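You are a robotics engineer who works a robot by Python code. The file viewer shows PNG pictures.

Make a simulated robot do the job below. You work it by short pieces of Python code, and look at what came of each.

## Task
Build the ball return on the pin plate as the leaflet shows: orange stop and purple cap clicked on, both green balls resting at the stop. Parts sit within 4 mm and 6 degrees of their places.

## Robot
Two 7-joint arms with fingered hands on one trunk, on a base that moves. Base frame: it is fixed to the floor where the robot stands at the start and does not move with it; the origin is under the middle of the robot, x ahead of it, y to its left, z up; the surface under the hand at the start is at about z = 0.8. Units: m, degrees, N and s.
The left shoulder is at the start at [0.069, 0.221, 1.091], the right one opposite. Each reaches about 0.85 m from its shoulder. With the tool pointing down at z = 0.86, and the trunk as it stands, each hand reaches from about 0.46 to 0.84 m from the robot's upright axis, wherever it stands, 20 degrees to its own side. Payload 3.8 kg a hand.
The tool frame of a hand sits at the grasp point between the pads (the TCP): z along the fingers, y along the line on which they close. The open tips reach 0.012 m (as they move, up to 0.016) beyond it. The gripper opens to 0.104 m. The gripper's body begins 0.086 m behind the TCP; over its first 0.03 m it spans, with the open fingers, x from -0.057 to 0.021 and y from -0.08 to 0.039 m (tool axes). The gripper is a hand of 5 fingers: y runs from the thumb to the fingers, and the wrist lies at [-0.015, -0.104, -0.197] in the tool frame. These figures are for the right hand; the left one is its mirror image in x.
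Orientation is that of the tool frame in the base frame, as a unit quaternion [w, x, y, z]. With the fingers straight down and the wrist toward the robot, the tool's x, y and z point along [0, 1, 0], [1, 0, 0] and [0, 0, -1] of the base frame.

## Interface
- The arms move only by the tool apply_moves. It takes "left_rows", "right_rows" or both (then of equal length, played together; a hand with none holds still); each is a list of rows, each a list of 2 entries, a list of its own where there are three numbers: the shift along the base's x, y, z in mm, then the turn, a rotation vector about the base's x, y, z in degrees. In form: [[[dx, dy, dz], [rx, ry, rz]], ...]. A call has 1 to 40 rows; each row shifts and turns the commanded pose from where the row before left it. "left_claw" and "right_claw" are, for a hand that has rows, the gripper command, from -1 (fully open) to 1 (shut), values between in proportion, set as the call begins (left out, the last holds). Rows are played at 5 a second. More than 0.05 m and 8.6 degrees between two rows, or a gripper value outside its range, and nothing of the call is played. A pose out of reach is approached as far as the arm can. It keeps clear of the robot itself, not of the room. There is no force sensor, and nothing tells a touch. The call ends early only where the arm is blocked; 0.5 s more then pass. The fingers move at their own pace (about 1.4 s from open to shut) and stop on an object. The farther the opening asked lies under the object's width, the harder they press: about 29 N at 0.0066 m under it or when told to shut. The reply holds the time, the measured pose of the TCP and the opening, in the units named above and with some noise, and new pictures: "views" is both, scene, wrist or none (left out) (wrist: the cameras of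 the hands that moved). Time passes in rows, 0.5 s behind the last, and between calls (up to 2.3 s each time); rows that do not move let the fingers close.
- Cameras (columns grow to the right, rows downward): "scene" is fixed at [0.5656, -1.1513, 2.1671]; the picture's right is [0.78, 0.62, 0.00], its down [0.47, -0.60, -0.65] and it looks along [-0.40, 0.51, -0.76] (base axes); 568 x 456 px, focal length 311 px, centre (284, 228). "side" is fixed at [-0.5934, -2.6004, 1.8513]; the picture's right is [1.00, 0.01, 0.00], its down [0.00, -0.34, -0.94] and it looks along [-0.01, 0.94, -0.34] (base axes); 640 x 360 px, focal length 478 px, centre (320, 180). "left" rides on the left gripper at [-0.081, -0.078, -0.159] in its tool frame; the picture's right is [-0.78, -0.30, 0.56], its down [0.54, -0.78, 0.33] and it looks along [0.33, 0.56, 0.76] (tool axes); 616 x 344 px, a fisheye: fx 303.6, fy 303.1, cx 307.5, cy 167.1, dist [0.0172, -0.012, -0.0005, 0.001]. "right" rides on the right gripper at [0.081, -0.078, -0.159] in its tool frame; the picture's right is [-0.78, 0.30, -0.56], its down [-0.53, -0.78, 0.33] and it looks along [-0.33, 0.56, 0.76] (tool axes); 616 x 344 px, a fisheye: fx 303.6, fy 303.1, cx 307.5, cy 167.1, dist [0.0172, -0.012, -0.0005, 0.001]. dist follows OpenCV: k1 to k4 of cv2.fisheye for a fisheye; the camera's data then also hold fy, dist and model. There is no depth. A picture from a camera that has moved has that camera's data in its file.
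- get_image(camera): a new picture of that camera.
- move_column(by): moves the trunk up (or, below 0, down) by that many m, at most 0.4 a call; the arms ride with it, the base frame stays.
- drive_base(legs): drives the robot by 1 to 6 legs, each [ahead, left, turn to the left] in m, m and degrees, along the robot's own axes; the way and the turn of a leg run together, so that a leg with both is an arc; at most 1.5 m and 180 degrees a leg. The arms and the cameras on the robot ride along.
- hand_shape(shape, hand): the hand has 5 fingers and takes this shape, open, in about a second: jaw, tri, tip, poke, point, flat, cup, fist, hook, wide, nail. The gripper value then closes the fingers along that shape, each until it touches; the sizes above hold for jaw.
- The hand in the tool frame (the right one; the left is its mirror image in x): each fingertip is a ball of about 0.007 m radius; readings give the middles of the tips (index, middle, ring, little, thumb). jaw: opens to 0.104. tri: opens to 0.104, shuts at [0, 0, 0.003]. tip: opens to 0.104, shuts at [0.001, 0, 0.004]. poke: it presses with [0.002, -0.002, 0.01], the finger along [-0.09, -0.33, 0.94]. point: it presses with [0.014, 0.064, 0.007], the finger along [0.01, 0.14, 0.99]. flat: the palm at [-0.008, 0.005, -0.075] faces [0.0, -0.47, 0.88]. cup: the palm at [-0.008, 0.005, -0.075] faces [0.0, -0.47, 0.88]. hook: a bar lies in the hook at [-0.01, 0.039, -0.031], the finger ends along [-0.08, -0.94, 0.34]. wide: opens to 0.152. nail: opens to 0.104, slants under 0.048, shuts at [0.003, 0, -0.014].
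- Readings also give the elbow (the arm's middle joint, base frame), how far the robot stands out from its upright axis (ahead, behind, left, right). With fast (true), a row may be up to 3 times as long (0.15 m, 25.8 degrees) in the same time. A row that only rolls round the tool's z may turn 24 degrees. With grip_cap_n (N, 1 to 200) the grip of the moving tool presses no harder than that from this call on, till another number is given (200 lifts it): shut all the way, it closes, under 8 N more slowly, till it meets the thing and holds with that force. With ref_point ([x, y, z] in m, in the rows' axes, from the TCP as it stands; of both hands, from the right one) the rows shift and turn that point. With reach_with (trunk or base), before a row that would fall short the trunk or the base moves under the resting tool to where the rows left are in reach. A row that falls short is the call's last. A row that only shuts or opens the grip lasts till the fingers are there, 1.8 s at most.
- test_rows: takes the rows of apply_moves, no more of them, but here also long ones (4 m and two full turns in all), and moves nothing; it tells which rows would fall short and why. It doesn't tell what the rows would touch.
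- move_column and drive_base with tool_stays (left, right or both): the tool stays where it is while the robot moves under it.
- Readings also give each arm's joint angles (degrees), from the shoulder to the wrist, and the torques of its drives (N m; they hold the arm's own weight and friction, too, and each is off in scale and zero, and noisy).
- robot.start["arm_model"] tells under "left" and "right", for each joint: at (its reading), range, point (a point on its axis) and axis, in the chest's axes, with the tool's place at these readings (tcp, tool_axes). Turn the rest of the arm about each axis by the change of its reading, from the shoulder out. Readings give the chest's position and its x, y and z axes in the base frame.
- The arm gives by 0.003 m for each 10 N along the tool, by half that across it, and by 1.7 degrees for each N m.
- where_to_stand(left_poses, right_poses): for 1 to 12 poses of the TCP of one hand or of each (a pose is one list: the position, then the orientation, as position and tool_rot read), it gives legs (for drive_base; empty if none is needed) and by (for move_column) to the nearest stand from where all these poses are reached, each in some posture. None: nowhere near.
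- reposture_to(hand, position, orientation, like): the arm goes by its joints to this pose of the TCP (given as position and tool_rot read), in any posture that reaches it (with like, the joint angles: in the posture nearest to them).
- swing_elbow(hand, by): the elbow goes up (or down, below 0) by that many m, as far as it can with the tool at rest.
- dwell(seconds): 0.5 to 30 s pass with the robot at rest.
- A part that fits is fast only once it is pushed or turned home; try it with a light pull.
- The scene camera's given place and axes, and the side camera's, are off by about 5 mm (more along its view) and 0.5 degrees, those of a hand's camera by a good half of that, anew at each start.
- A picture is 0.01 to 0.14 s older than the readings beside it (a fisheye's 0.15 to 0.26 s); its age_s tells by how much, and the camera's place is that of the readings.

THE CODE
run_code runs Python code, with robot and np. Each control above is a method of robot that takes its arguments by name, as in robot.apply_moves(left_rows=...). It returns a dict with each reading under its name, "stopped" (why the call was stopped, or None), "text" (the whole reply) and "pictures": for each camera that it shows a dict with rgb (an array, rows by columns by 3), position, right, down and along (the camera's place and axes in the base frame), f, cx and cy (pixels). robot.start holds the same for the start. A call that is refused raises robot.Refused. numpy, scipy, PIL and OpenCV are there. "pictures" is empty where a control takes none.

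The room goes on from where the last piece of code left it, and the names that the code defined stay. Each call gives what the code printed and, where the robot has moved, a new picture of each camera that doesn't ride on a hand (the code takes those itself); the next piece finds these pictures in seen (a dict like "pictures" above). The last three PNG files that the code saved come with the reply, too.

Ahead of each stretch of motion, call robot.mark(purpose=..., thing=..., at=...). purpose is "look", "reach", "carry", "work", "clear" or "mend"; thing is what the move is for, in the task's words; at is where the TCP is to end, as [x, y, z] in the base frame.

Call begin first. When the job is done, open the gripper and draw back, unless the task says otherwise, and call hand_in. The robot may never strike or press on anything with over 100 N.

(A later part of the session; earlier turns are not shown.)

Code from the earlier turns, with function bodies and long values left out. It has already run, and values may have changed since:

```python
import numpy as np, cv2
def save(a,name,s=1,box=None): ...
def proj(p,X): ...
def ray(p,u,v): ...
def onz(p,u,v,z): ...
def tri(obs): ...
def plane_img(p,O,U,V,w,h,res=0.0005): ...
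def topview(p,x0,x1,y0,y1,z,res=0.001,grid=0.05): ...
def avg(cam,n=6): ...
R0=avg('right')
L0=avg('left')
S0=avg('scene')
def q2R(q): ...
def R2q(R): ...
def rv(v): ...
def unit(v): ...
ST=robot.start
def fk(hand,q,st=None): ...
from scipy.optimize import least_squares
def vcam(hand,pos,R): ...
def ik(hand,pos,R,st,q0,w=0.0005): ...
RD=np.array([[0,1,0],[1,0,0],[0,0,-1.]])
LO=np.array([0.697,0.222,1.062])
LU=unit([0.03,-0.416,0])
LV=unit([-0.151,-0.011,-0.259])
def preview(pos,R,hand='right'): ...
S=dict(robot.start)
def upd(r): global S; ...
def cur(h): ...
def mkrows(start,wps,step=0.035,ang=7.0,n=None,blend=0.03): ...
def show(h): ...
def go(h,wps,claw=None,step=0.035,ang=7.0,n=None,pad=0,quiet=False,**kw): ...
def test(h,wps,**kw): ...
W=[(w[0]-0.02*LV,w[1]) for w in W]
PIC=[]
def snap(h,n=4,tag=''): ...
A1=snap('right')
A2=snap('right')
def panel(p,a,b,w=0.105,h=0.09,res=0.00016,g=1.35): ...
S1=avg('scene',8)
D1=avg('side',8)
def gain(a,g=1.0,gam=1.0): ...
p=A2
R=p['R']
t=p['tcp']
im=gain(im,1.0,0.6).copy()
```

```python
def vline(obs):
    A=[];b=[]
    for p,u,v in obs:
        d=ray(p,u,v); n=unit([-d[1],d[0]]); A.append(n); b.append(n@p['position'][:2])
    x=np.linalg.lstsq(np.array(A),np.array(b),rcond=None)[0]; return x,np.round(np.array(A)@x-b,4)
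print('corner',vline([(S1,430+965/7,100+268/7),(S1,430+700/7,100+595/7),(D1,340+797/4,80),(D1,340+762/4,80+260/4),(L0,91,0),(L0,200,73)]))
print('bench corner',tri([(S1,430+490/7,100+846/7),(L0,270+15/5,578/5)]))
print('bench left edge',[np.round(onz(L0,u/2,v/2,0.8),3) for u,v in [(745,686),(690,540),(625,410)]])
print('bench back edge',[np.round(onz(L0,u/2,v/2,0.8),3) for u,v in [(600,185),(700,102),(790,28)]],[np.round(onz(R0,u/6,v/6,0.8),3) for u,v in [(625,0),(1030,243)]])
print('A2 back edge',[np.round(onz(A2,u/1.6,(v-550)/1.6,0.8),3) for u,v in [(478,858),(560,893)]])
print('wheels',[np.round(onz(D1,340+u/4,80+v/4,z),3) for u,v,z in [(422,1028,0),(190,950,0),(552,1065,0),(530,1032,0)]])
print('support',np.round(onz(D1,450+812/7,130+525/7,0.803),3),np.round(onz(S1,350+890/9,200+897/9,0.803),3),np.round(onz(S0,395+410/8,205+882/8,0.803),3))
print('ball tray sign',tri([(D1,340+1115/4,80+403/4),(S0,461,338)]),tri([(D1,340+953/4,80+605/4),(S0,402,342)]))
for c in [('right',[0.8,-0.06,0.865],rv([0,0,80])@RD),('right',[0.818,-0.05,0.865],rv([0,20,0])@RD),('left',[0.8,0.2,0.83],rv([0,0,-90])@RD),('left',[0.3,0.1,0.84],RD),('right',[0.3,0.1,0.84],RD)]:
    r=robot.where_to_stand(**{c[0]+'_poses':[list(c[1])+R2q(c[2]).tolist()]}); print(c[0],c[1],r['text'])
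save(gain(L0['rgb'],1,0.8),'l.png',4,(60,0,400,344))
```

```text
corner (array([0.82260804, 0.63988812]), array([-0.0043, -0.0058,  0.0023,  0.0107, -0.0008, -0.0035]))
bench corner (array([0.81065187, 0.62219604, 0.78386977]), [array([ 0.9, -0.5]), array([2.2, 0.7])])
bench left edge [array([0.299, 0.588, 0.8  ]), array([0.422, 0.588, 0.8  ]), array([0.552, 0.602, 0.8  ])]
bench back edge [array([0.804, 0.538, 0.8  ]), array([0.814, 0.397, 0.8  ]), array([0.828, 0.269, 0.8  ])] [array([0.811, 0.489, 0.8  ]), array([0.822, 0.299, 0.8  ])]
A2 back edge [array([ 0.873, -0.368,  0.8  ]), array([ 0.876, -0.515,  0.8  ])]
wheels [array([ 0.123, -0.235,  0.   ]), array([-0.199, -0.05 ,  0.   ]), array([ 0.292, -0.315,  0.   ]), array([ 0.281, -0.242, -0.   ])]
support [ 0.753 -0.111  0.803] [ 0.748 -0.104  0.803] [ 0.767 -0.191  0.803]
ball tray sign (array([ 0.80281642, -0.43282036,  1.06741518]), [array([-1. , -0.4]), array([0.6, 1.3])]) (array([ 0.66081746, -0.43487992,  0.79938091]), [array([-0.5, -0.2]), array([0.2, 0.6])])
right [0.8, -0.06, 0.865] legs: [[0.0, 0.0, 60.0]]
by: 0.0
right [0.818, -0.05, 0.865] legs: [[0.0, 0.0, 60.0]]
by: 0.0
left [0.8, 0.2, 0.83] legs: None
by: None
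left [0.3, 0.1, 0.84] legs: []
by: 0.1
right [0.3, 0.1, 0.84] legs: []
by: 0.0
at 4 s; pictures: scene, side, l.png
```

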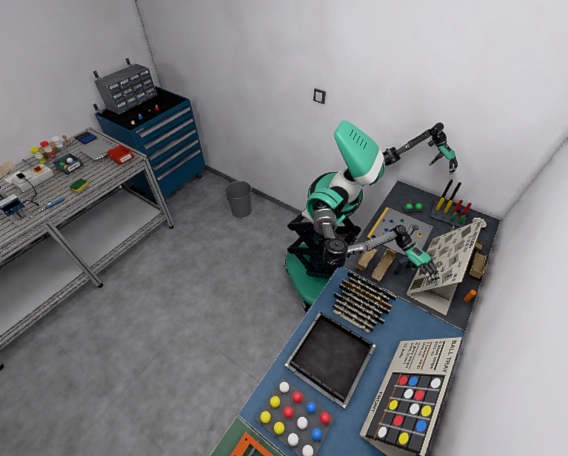

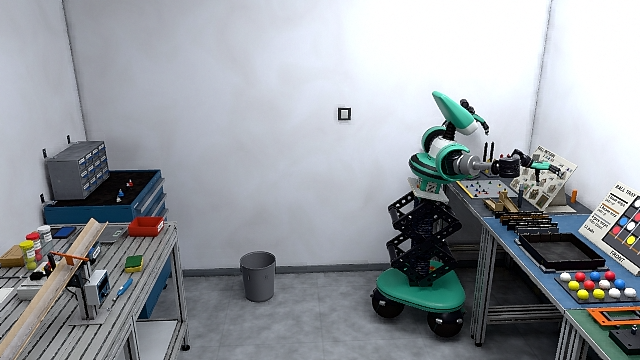

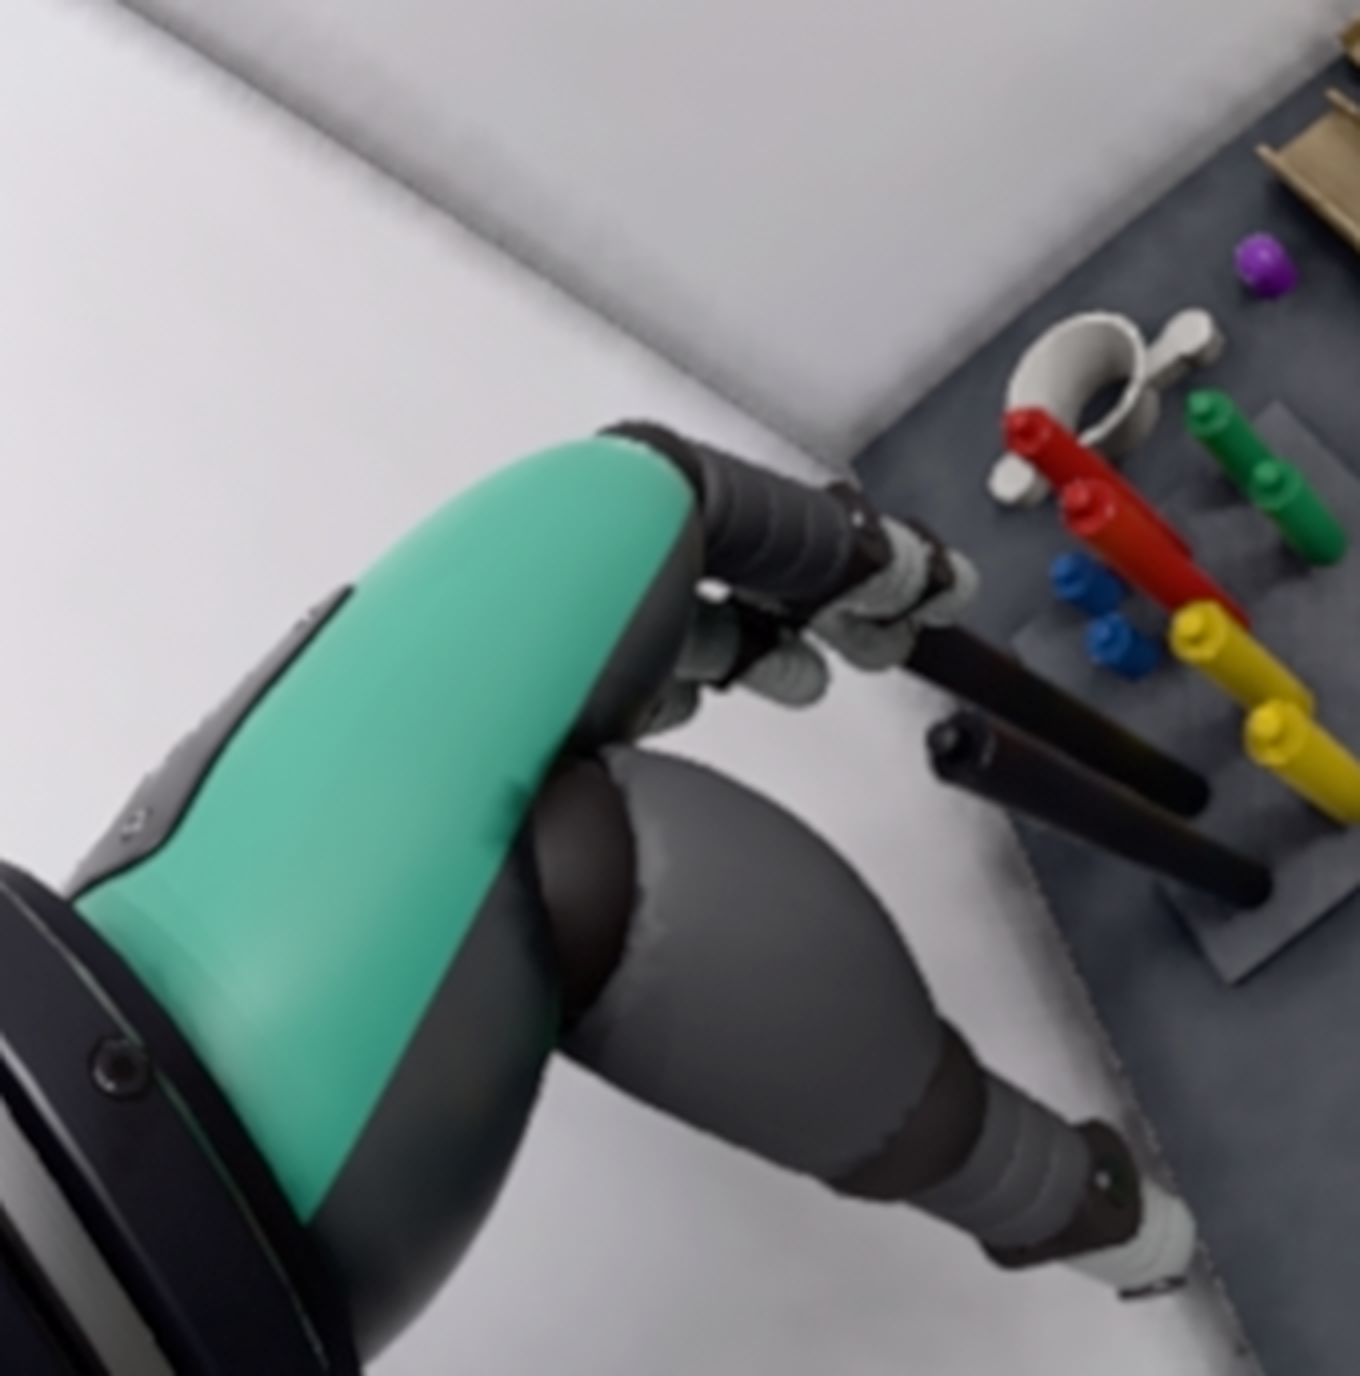

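```python
def zoom(p,box,s=6,gam=0.8,grid=10,name=None,marks=None):
    x0,y0,x1,y1=box
    M=np.array([[1/s,0,x0],[0,1/s,y0]],np.float32)
    im=cv2.warpAffine(p['rgb'],M,(int((x1-x0)*s),int((y1-y0)*s)),flags=cv2.INTER_CUBIC|cv2.WARP_INVERSE_MAP)
    im=gain(im,1,gam).copy()
    if grid:
        for x in range(int(np.ceil(x0/grid))*grid,int(x1),grid):
            c=int((x-x0)*s); cv2.line(im,(c,0),(c,6),(255,255,0),1)
            if x%(2*grid)==0: cv2.putText(im,str(x),(c-10,18),0,0.4,(255,255,0),1)
        for y in range(int(np.ceil(y0/grid))*grid,int(y1),grid):
            c=int((y-y0)*s); cv2.line(im,(0,c),(6,c),(255,255,0),1)
            if y%(2*grid)==0: cv2.putText(im,str(y),(8,c+4),0,0.4,(255,255,0),1)
    if marks is not None:
        for m in marks:
            m=np.asarray(m,float); uv=(proj(p,m)-[x0,y0])*s
            if m.ndim==1: cv2.drawMarker(im,tuple(np.round(uv).astype(int).tolist()),(0,255,255),cv2.MARKER_CROSS,9,1)
            else: cv2.polylines(im,[np.round(uv*8).astype(np.int32)],False,(0,255,255),1,cv2.LINE_AA,3)
    if name: save(im,name)
    return im
zoom(R0,(0,140,230,344),5.5,name='a.png'); zoom(L0,(440,10,616,300),4.5,name='b.png'); zoom(L0,(280,70,460,250),6,name='c.png')
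```

```text
at 4 s; pictures: a.png, b.png, c.png
```

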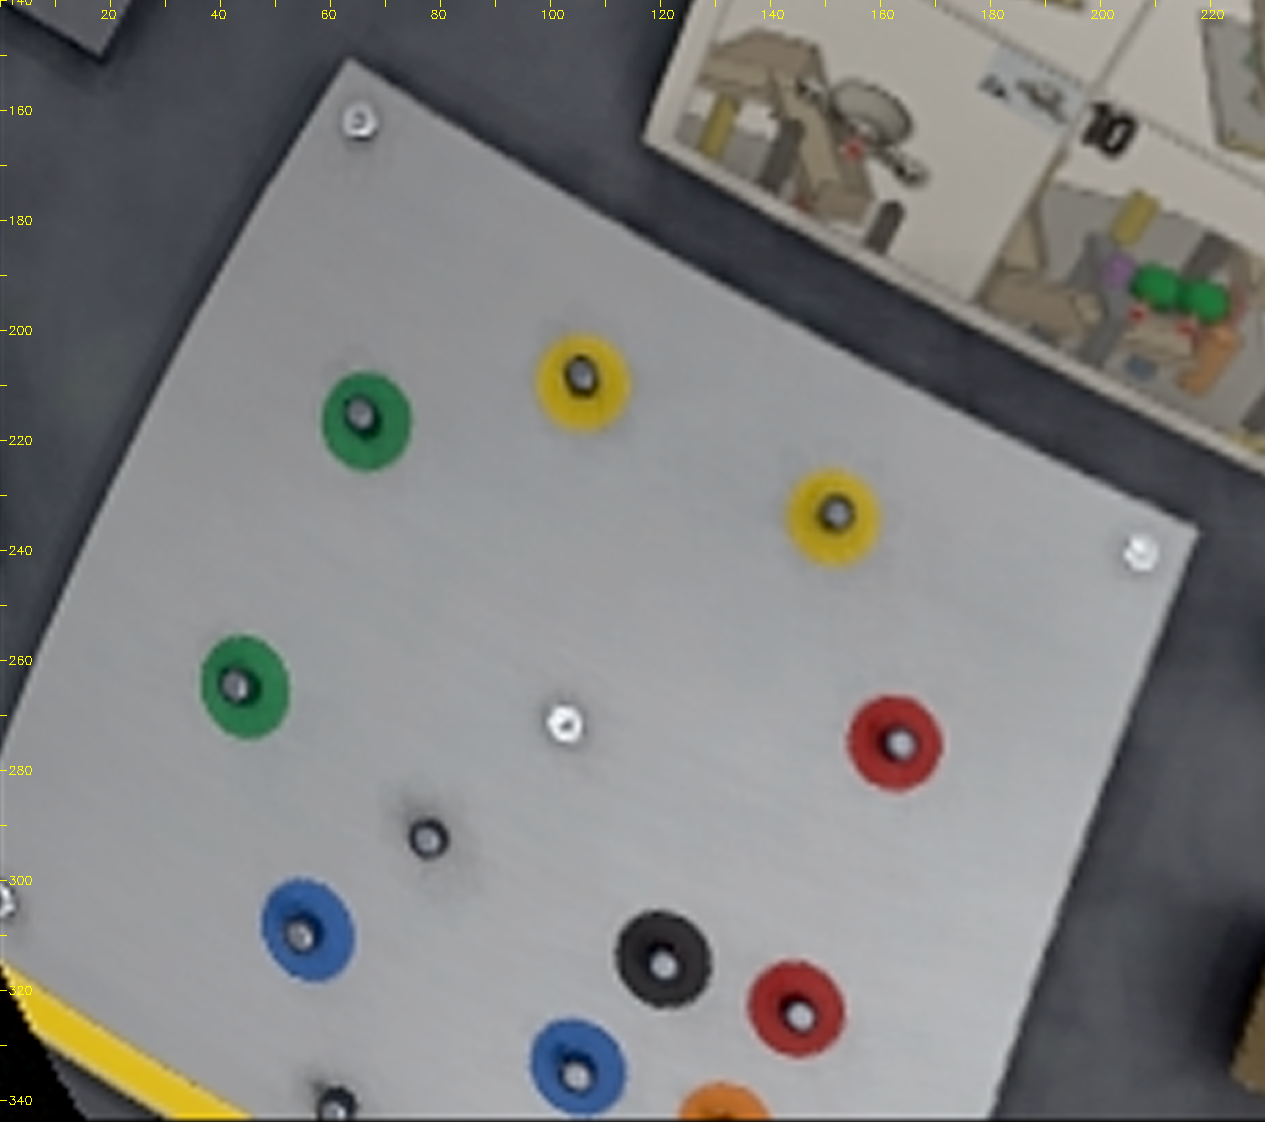

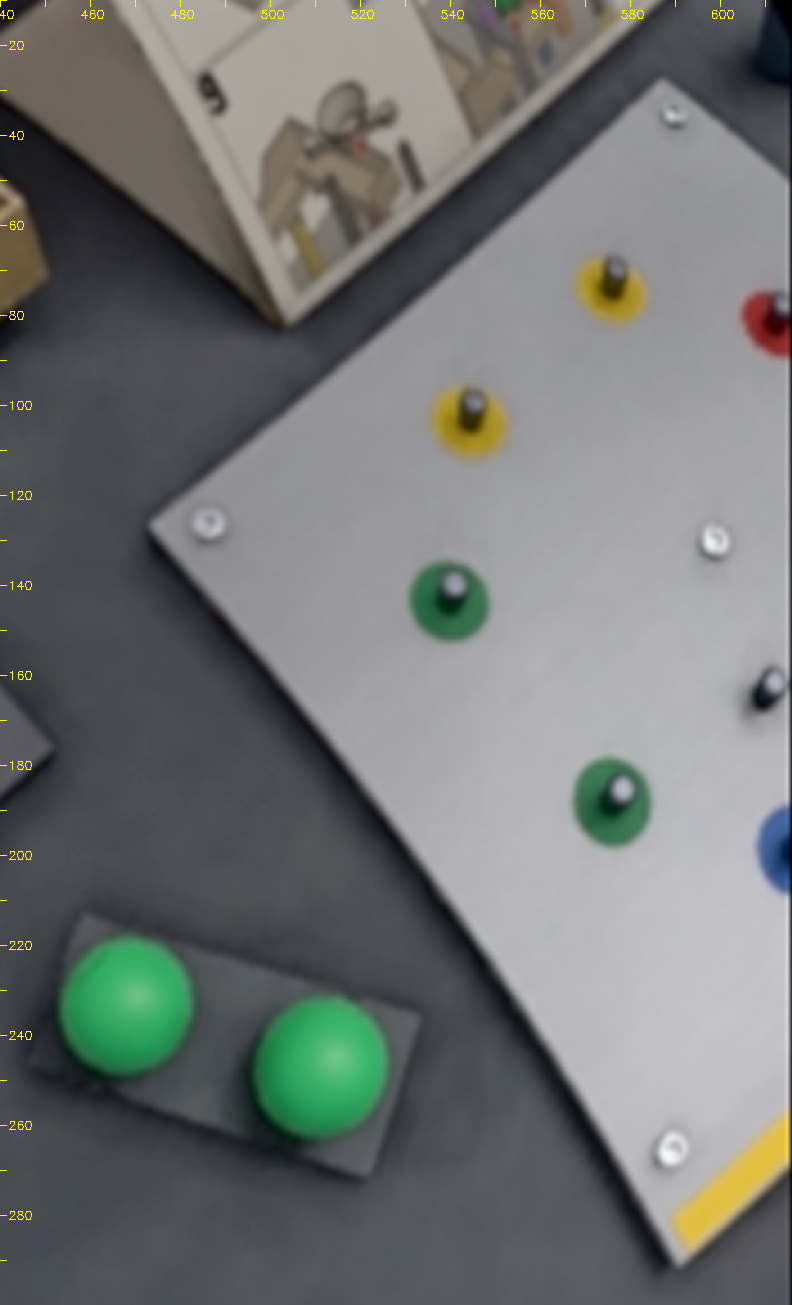

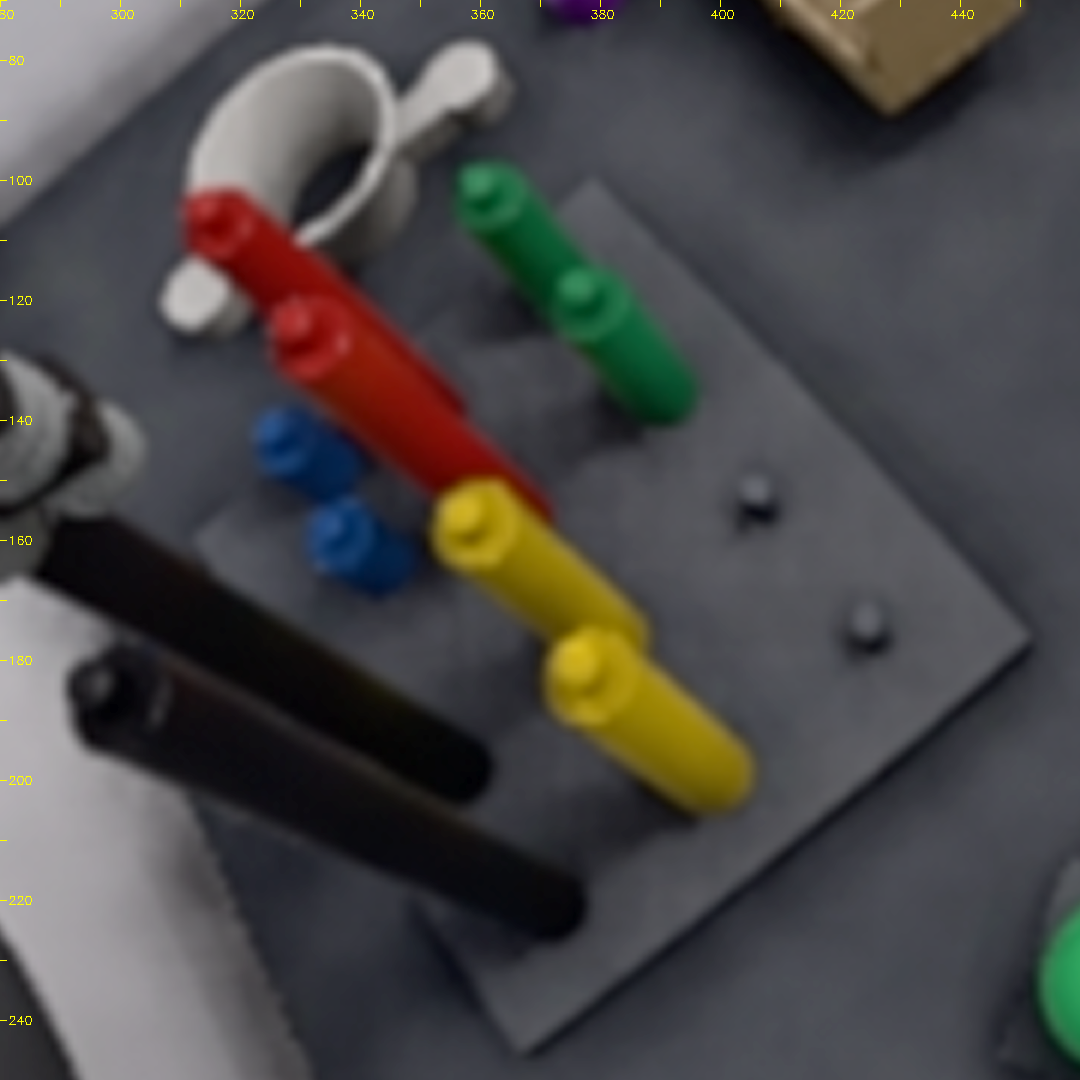

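```python
for h,p in (('left',L0),('right',R0)):
    p['hand']=h; p['tcp']=np.array(ST[h+'_position']); p['R']=q2R(ST[h+'_tool_rot']); p['tips']=np.array(ST[h+'_fingertips']); p['t']=0
OBS=[]
def addobs(p,box0,s,d,sig=0.35):
    for k,(u,v) in d.items(): OBS.append((p,k,box0[0]+u/s,box0[1]+v/s,sig))
addobs(R0,(0,140),5.5,{'s_FL':(359,121),'s_FR':(1141,552),'s_C':(565,723),'d_gF':(367,421),'t_gF':(360,413),'d_gN':(245.5,687),'t_gN':(235,686),'d_yL':(583,382),'t_yL':(581,375),'d_yR':(833.5,517),'t_yR':(837,512),'d_rF':(895,743),'t_rF':(901,743),'d_rN':(797,1009),'t_rN':(801,1016),'d_kI':(663.5,959),'t_kI':(664,964),'d_bL':(308,930),'t_bL':(300,935),'d_bR':(578.5,1067),'t_bR':(577,1075),'t_brF':(428,839),'t_brN':(335,1111),'d_cFL':(348,58),'d_cFR':(1200,529)})
addobs(L0,(440,10),4.5,{'s_FL':(209,523),'s_FR':(675,115),'s_C':(715,541),'s_NL':(672,1149),'d_gF':(449.5,601),'t_gF':(454,583),'d_gN':(612.5,802),'t_gN':(622,789),'d_yL':(470,421),'t_yL':(474,402),'d_yR':(612,290),'t_yR':(617,266),'t_brF':(773,682),'t_rF':(782,304),'d_cFL':(148,524),'d_cFR':(664,77),'d_cNL':(680,1268)})
# rack (L0 zoom 280,70 x6 ; R0 plain resize x6)
addobs(L0,(280,70),6,{'G_g2':(478,184),'G_g1':(577,287),'R_r2':(208,216),'R_r1':(293,326),'Y_y2':(458,518),'Y_y1':(572,661),'K_k1':(95,685),'B_b2':(273,434),'B_b1':(328,529),'E_e2':(757,492),'E_e1':(868,624),'k_c1':(1032,637),'k_c2':(594,178),'k_c3':(526,1052),'k_c4':(194,538)},0.6)
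addobs(R0,(-0.42,-0.42),6,{'G_g2':(333,258),'G_g1':(235,377),'R_r2':(186,40),'R_r1':(70,157),'E_e2':(163,615),'E_e1':(77,755),'k_c1':(113,900),'k_c2':(460,374),'B_b2':(160,200)},0.6)
HE={'left':np.zeros(6),'right':np.zeros(6)}
def corr(p,he=None,dp=None):
    """camera with hand-eye correction (mm, deg in camera axes) and per-picture correction"""
    he=HE[p['hand']] if he is None else he
    e=he+(p.get('dp',0) if dp is None else dp)
    A=np.array([p['right'],p['down'],p['along']]).T
    q=dict(p); q['position']=p['position']+A@e[:3]/1000; B=A@rv(e[3:])
    q['right'],q['down'],q['along']=B.T; q.pop('dp',None); q['raw']=p; return q
ZG={'d':0.81,'t':0.824,'s':0.812,'G':0.865,'R':0.925,'Y':0.895,'K':0.995,'B':0.835,'E':0.82,'k':0.806}
PT={}
def ba(zprior={},verbose=True):
    pics=[]
    for o in OBS:
        if not any(o[0] is q for q in pics): pics.append(o[0])
    names=sorted({o[1].split('_')[1]+('' if o[1][0] in 'dt' else o[1][0]) for o in OBS})
    key=lambda k:k.split('_')[1]+('' if k[0] in 'dt' else k[0])
    gs=sorted({o[1][0] for o in OBS})
    for o in OBS:
        if key(o[1]) not in PT: PT[key(o[1])]=onz(corr(o[0]),o[2],o[3],ZG[o[1][0]])[:2]
    x0=np.r_[HE['left'],HE['right'],np.concatenate([p.get('dp',np.zeros(6)) for p in pics]),[ZG[g]*1000 for g in gs],np.concatenate([PT[n]*1000 for n in names])]
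    o1=12+6*len(pics); o2=o1+len(gs)
    by=[[o for o in OBS if o[0] is p] for p in pics]
    idx=[(np.array([names.index(key(o[1])) for o in b]),np.array([gs.index(o[1][0]) for o in b]),np.array([[o[2],o[3]] for o in b]),np.array([o[4] for o in b])) for b in by]
    def f(x):
        r=[x[:12]/np.tile([2.5,2.5,3,0.3,0.3,0.3],2),x[12:o1]/np.tile([0.6,0.6,0.6,0.12,0.12,0.12],len(pics))]
        xy=x[o2:].reshape(-1,2); z=x[o1:o2]
        for i,p in enumerate(pics):
            c=corr(p,x[:6] if p['hand']=='left' else x[6:12],x[12+6*i:18+6*i]); a,g,uv,sg=idx[i]
            r.append(((proj(c,np.c_[xy[a],z[g]]/1000)-uv)/sg[:,None]).ravel())
        r.append([(z[j]-ZG[g]*1000)/30 if g not in zprior else (z[j]-zprior[g][0]*1000)/zprior[g][1] for j,g in enumerate(gs)])
        return np.concatenate(r)
    s=least_squares(f,x0,loss='soft_l1',f_scale=1.5); x=s.x
    HE['left']=x[:6]; HE['right']=x[6:12]
    for i,p in enumerate(pics): p['dp']=x[12+6*i:18+6*i]
    for j,g in enumerate(gs): ZG[g]=x[o1+j]/1000
    for j,n in enumerate(names): PT[n]=x[o2+2*j:o2+2*j+2]/1000
    sd=np.sqrt(np.diag(np.linalg.inv(s.jac.T@s.jac)))
    if verbose:
        print('rms',np.sqrt(np.mean(s.fun**2)).round(2),'HE L',HE['left'].round(2),'R',HE['right'].round(2),'sd',sd[:12].round(2)); print({g:(round(ZG[g],4),round(sd[o1+j],1)) for j,g in enumerate(gs)})
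    return s
np.set_printoptions(suppress=True,linewidth=160)
s=ba()
for k,v in PT.items(): print(k,v.round(4))
print(np.linalg.norm(PT['gF']-PT['gN']),np.linalg.norm(PT['yL']-PT['yR']),np.linalg.norm(PT['rF']-PT['rN']),np.linalg.norm(PT['bL']-PT['bR']),np.linalg.norm(PT['brF']-PT['brN']))
```

```text
rms 0.31 HE L [ 1.32  0.26  2.   -0.17 -0.09  0.11] R [ 0.64 -0.71 -2.59 -0.08  0.03 -0.03] sd [2.39 2.3  2.56 0.24 0.22 0.21 2.44 2.2  2.65 0.24 0.26 0.22]
{'B': (np.float64(0.8366), np.float64(6.8)), 'E': (np.float64(0.8181), np.float64(6.6)), 'G': (np.float64(0.8679), np.float64(5.8)), 'K': (np.float64(0.995), np.float64(30.0)), 'R': (np.float64(0.9269), np.float64(5.1)), 'Y': (np.float64(0.895), np.float64(30.0)), 'd': (np.float64(0.8072), np.float64(6.3)), 'k': (np.float64(0.8062), np.float64(6.7)), 's': (np.float64(0.8103), np.float64(6.3)), 't': (np.float64(0.8198), np.float64(6.1))}
FLs [0.4952 0.2937]
FRs [0.5132 0.0329]
Cs [0.3887 0.1548]
gF [0.428  0.2435]
gN [0.3472 0.2375]
yL [0.4716 0.1962]
yR [0.4775 0.1159]
rF [0.4301 0.0722]
rN [0.3497 0.0662]
kI [0.345  0.1044]
bL [0.3003 0.1937]
bR [0.3061 0.1136]
brF [0.3422 0.1735]
brN [0.2625 0.1676]
cFL [0.5087 0.3098]
cFR [0.5294 0.0188]
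NLs [0.2531 0.276 ]
cNL [0.2214 0.2881]
g2G [0.6229 0.4322]
g1G [0.5777 0.4247]
r2R [0.6142 0.4847]
r1R [0.5695 0.4777]
y2Y [0.5244 0.4717]
y1Y [0.4797 0.4635]
k1K [0.4733 0.5176]
b2B [0.6193 0.5218]
b1B [0.5815 0.5184]
e2E [0.5301 0.4172]
e1E [0.4842 0.41  ]
c1k [0.463  0.3779]
c2k [0.6509 0.4082]
c3k [0.4374 0.5361]
c4k [0.6273 0.5681]
0.08099471006884963 0.08052810135410035 0.08062943880288886 0.0803686731794559 0.07989132181816849
at 4 s; pictures: none, as the robot has not moved
```

```python
cL=corr(L0); cR=corr(R0)
for n,(u,v) in {'b1':(380,562),'b2':(332,468),'k2':(458,765),'k1':(550,903),'y1':(718,775),'g1':(662,390)}.items(): print(n,onz(cL,280+u/6,70+v/6,0.806).round(4))
def circ(c,r,n=32): 
    a=np.linspace(0,2*np.pi,n); return np.asarray(c)+np.c_[r*np.cos(a),r*np.sin(a),0*a]
mk=[]
for n,xy,zt in [('g1',PT['g1G'],0.856),('g2',PT['g2G'],0.856),('r1',PT['r1R'],0.915),('r2',PT['r2R'],0.915),('y1',PT['y1Y'],0.886),('b1',PT['b1B'],0.826),('b2',PT['b2B'],0.826),('k1',PT['k1K'],0.983)]:
    mk+= [circ([*xy,0.806],0.009),circ([*xy,zt],0.009)]
zoom(cL,(280,70,460,250),6,name='c.png',marks=mk)
zoom(cR,(0,0,110,160),7,name='a.png',marks=mk,gam=0.7)
zoom(S1,(425,175,490,235),16,name='b.png',gam=0.7)
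```

```text
b1 [0.583 0.518 0.806]
b2 [0.6196 0.5191 0.806 ]
k2 [0.516 0.522 0.806]
k1 [0.4691 0.5147 0.806 ]
y1 [0.4756 0.4616 0.806 ]
g1 [0.5784 0.4248 0.806 ]
at 4 s; pictures: c.png, a.png, b.png
```

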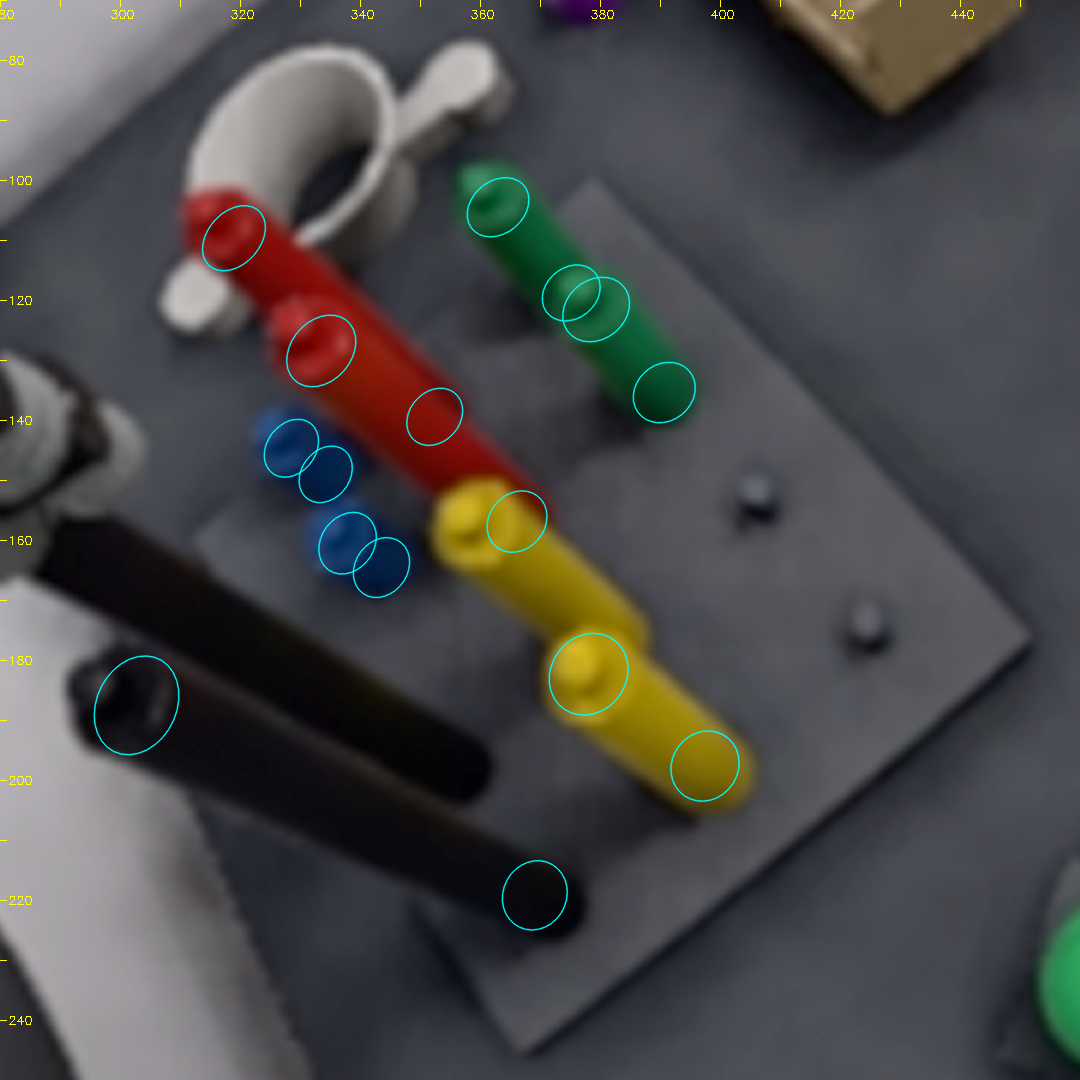

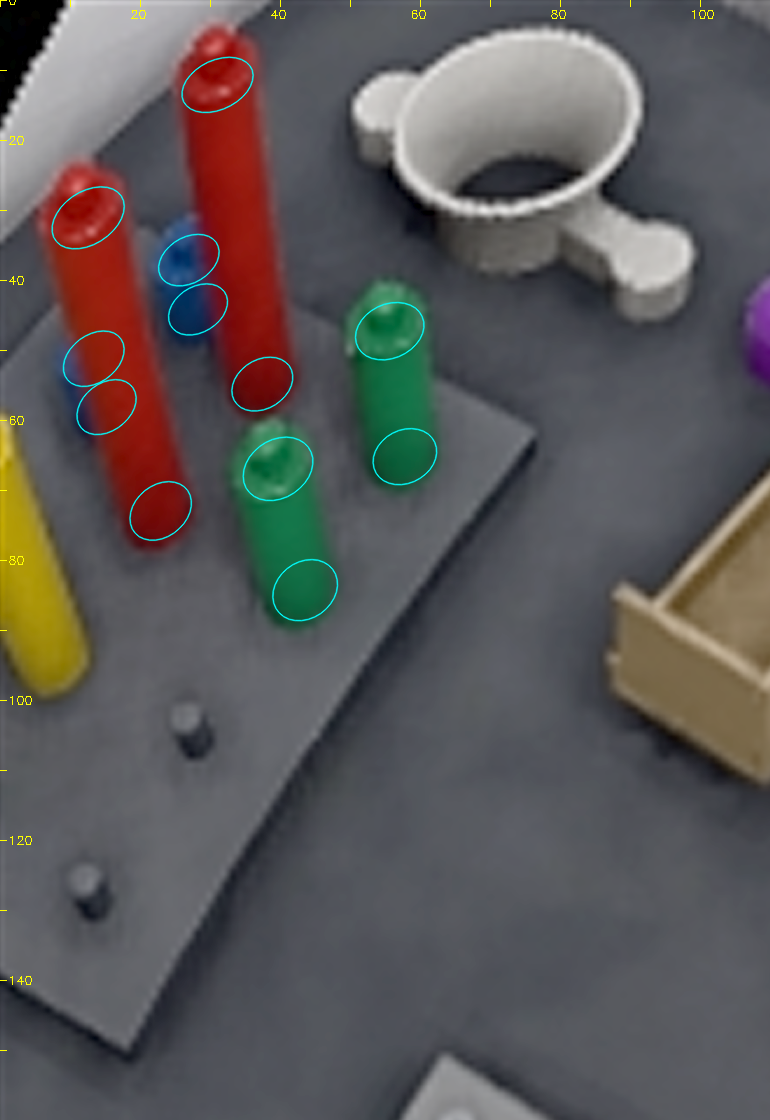

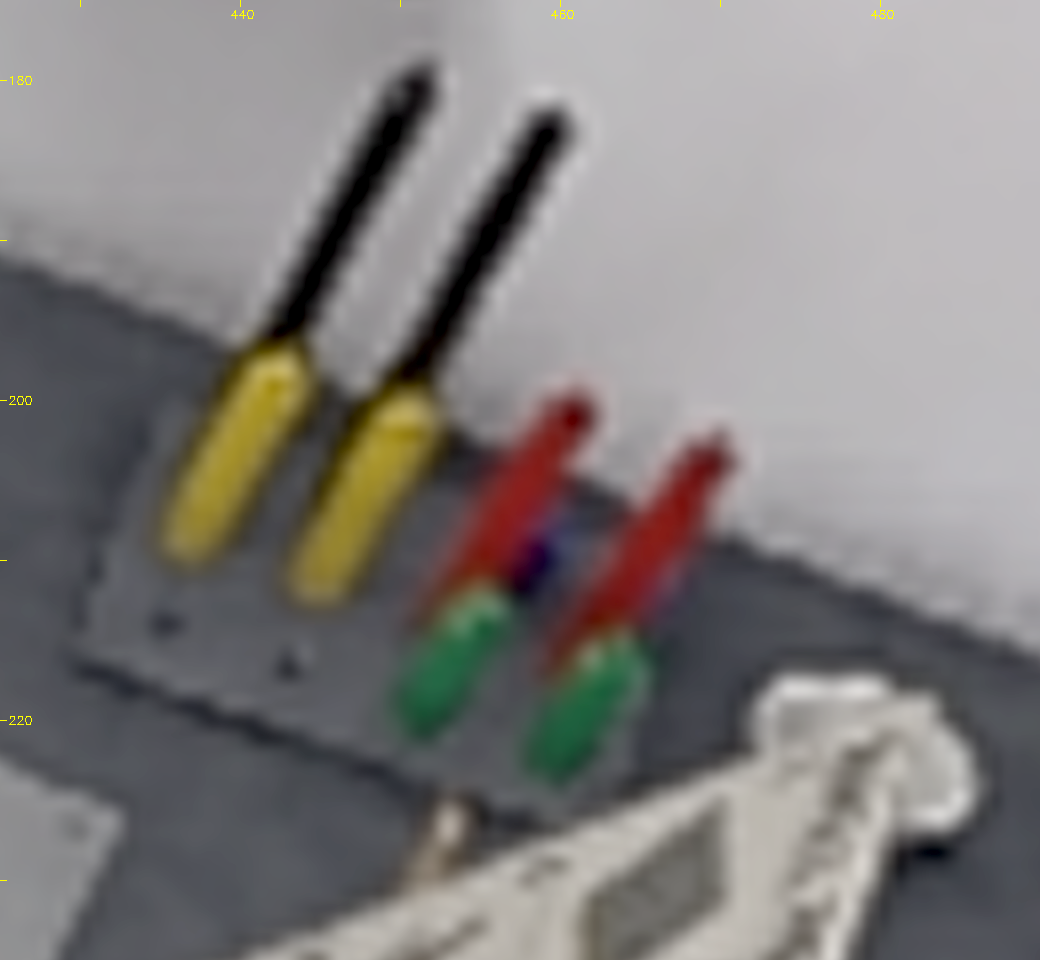

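```python
robot.mark(purpose='reach',thing='green post',at=[0.578,0.425,0.85])
r=upd(robot.hand_shape(shape='tip',hand='left')); print(r['text'])
B1=snap('left')
def toolplane(p,x,res=0.00025):
    c=corr(p); R=p['R']; t=p['tcp']
    im=gain(plane_img(c,t+R@[x,-0.12,-0.17],R[:,1],R[:,2],0.2,0.2,res),1.0,0.6).copy()
    for y in np.arange(-0.12,0.08,0.02):
        cv2.putText(im,'%.2f'%y,(int((y+0.12)/res)-14,12),0,0.4,(255,255,0),1)
        for z in np.arange(-0.16,0.03,0.02):
            cv2.drawMarker(im,(int((y+0.12)/res),int((z+0.17)/res)),(255,255,0),cv2.MARKER_CROSS,7,1)
            cv2.putText(im,'%.2f'%z,(2,int((z+0.17)/res)+4),0,0.4,(255,255,0),1)
    return im
def sph(p,c,r,n=24):
    d=unit(np.asarray(c)-p['position']); a=unit(np.cross(d,[0.1,0.2,1])); b=np.cross(d,a); t=np.linspace(0,2*np.pi,n)[:,None]
    return np.asarray(c)+r*(np.cos(t)*a+np.sin(t)*b)
c=corr(B1)
zoom(c,(60,80,400,344),3.5,name='a.png',gam=0.6,marks=[sph(c,B1['tcp']+B1['R']@t,0.007) for t in B1['tips']])
save(toolplane(B1,-0.002),'b.png')
```

```text
t: 4.8
left_position: [0.3916, 0.4745, 1.0724]
left_tool_rot: [0.0, 0.707, 0.707, 0.0]
left_grip_width: 0.0975
left_shape: tip
left_fingertips: [[-0.0003, 0.058, 0.0016], [0.0091, -0.0042, -0.0458], [0.0246, -0.007, -0.0533], [0.0354, -0.0089, -0.0554], [-0.0001, -0.0599, 0.0017]]
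left_joint angles: [15.3, 68.2, 48.4, 113.7, 78.0, -108.4, 7.3]
left_joint torques: [6.47, 12.2, 5.98, 1.66, -0.01, 0.94, 0.02]
left_elbow: [0.0951, 0.5006, 1.003]
right_position: [0.5908, -0.1684, 0.9786]
right_tool_rot: [0.19, 0.764, 0.598, 0.15]
right_grip_width: 0.1038
right_shape: jaw
right_fingertips: [[0.0064, 0.0587, 0.0026], [-0.0112, 0.0593, 0.0042], [-0.0272, 0.0599, -0.0007], [-0.0438, 0.0563, -0.0187], [-0.0001, -0.0593, 0.0028]]
right_joint angles: [118.3, 52.2, -104.5, 123.2, -148.1, 81.0, -86.7]
right_joint torques: [15.97, -2.63, 6.47, -1.46, -1.08, 0.31, -0.29]
right_elbow: [0.2641, -0.4339, 1.1384]
trunk travel left (down, up): [-0.175, 0.281]
robot x, y, heading: [-0.0017, -0.0005, 0.3]
stands out: [0.655, 0.316, 0.563, 0.501]
chest position: [0.0303, 0.0005, 1.0978]
chest axes: [[0.9781, 0.0, -0.208], [0.0, 1.0, 0.0], [0.208, 0.0, 0.9781]]
at 5 s; pictures: scene, side, a.png, b.png
```

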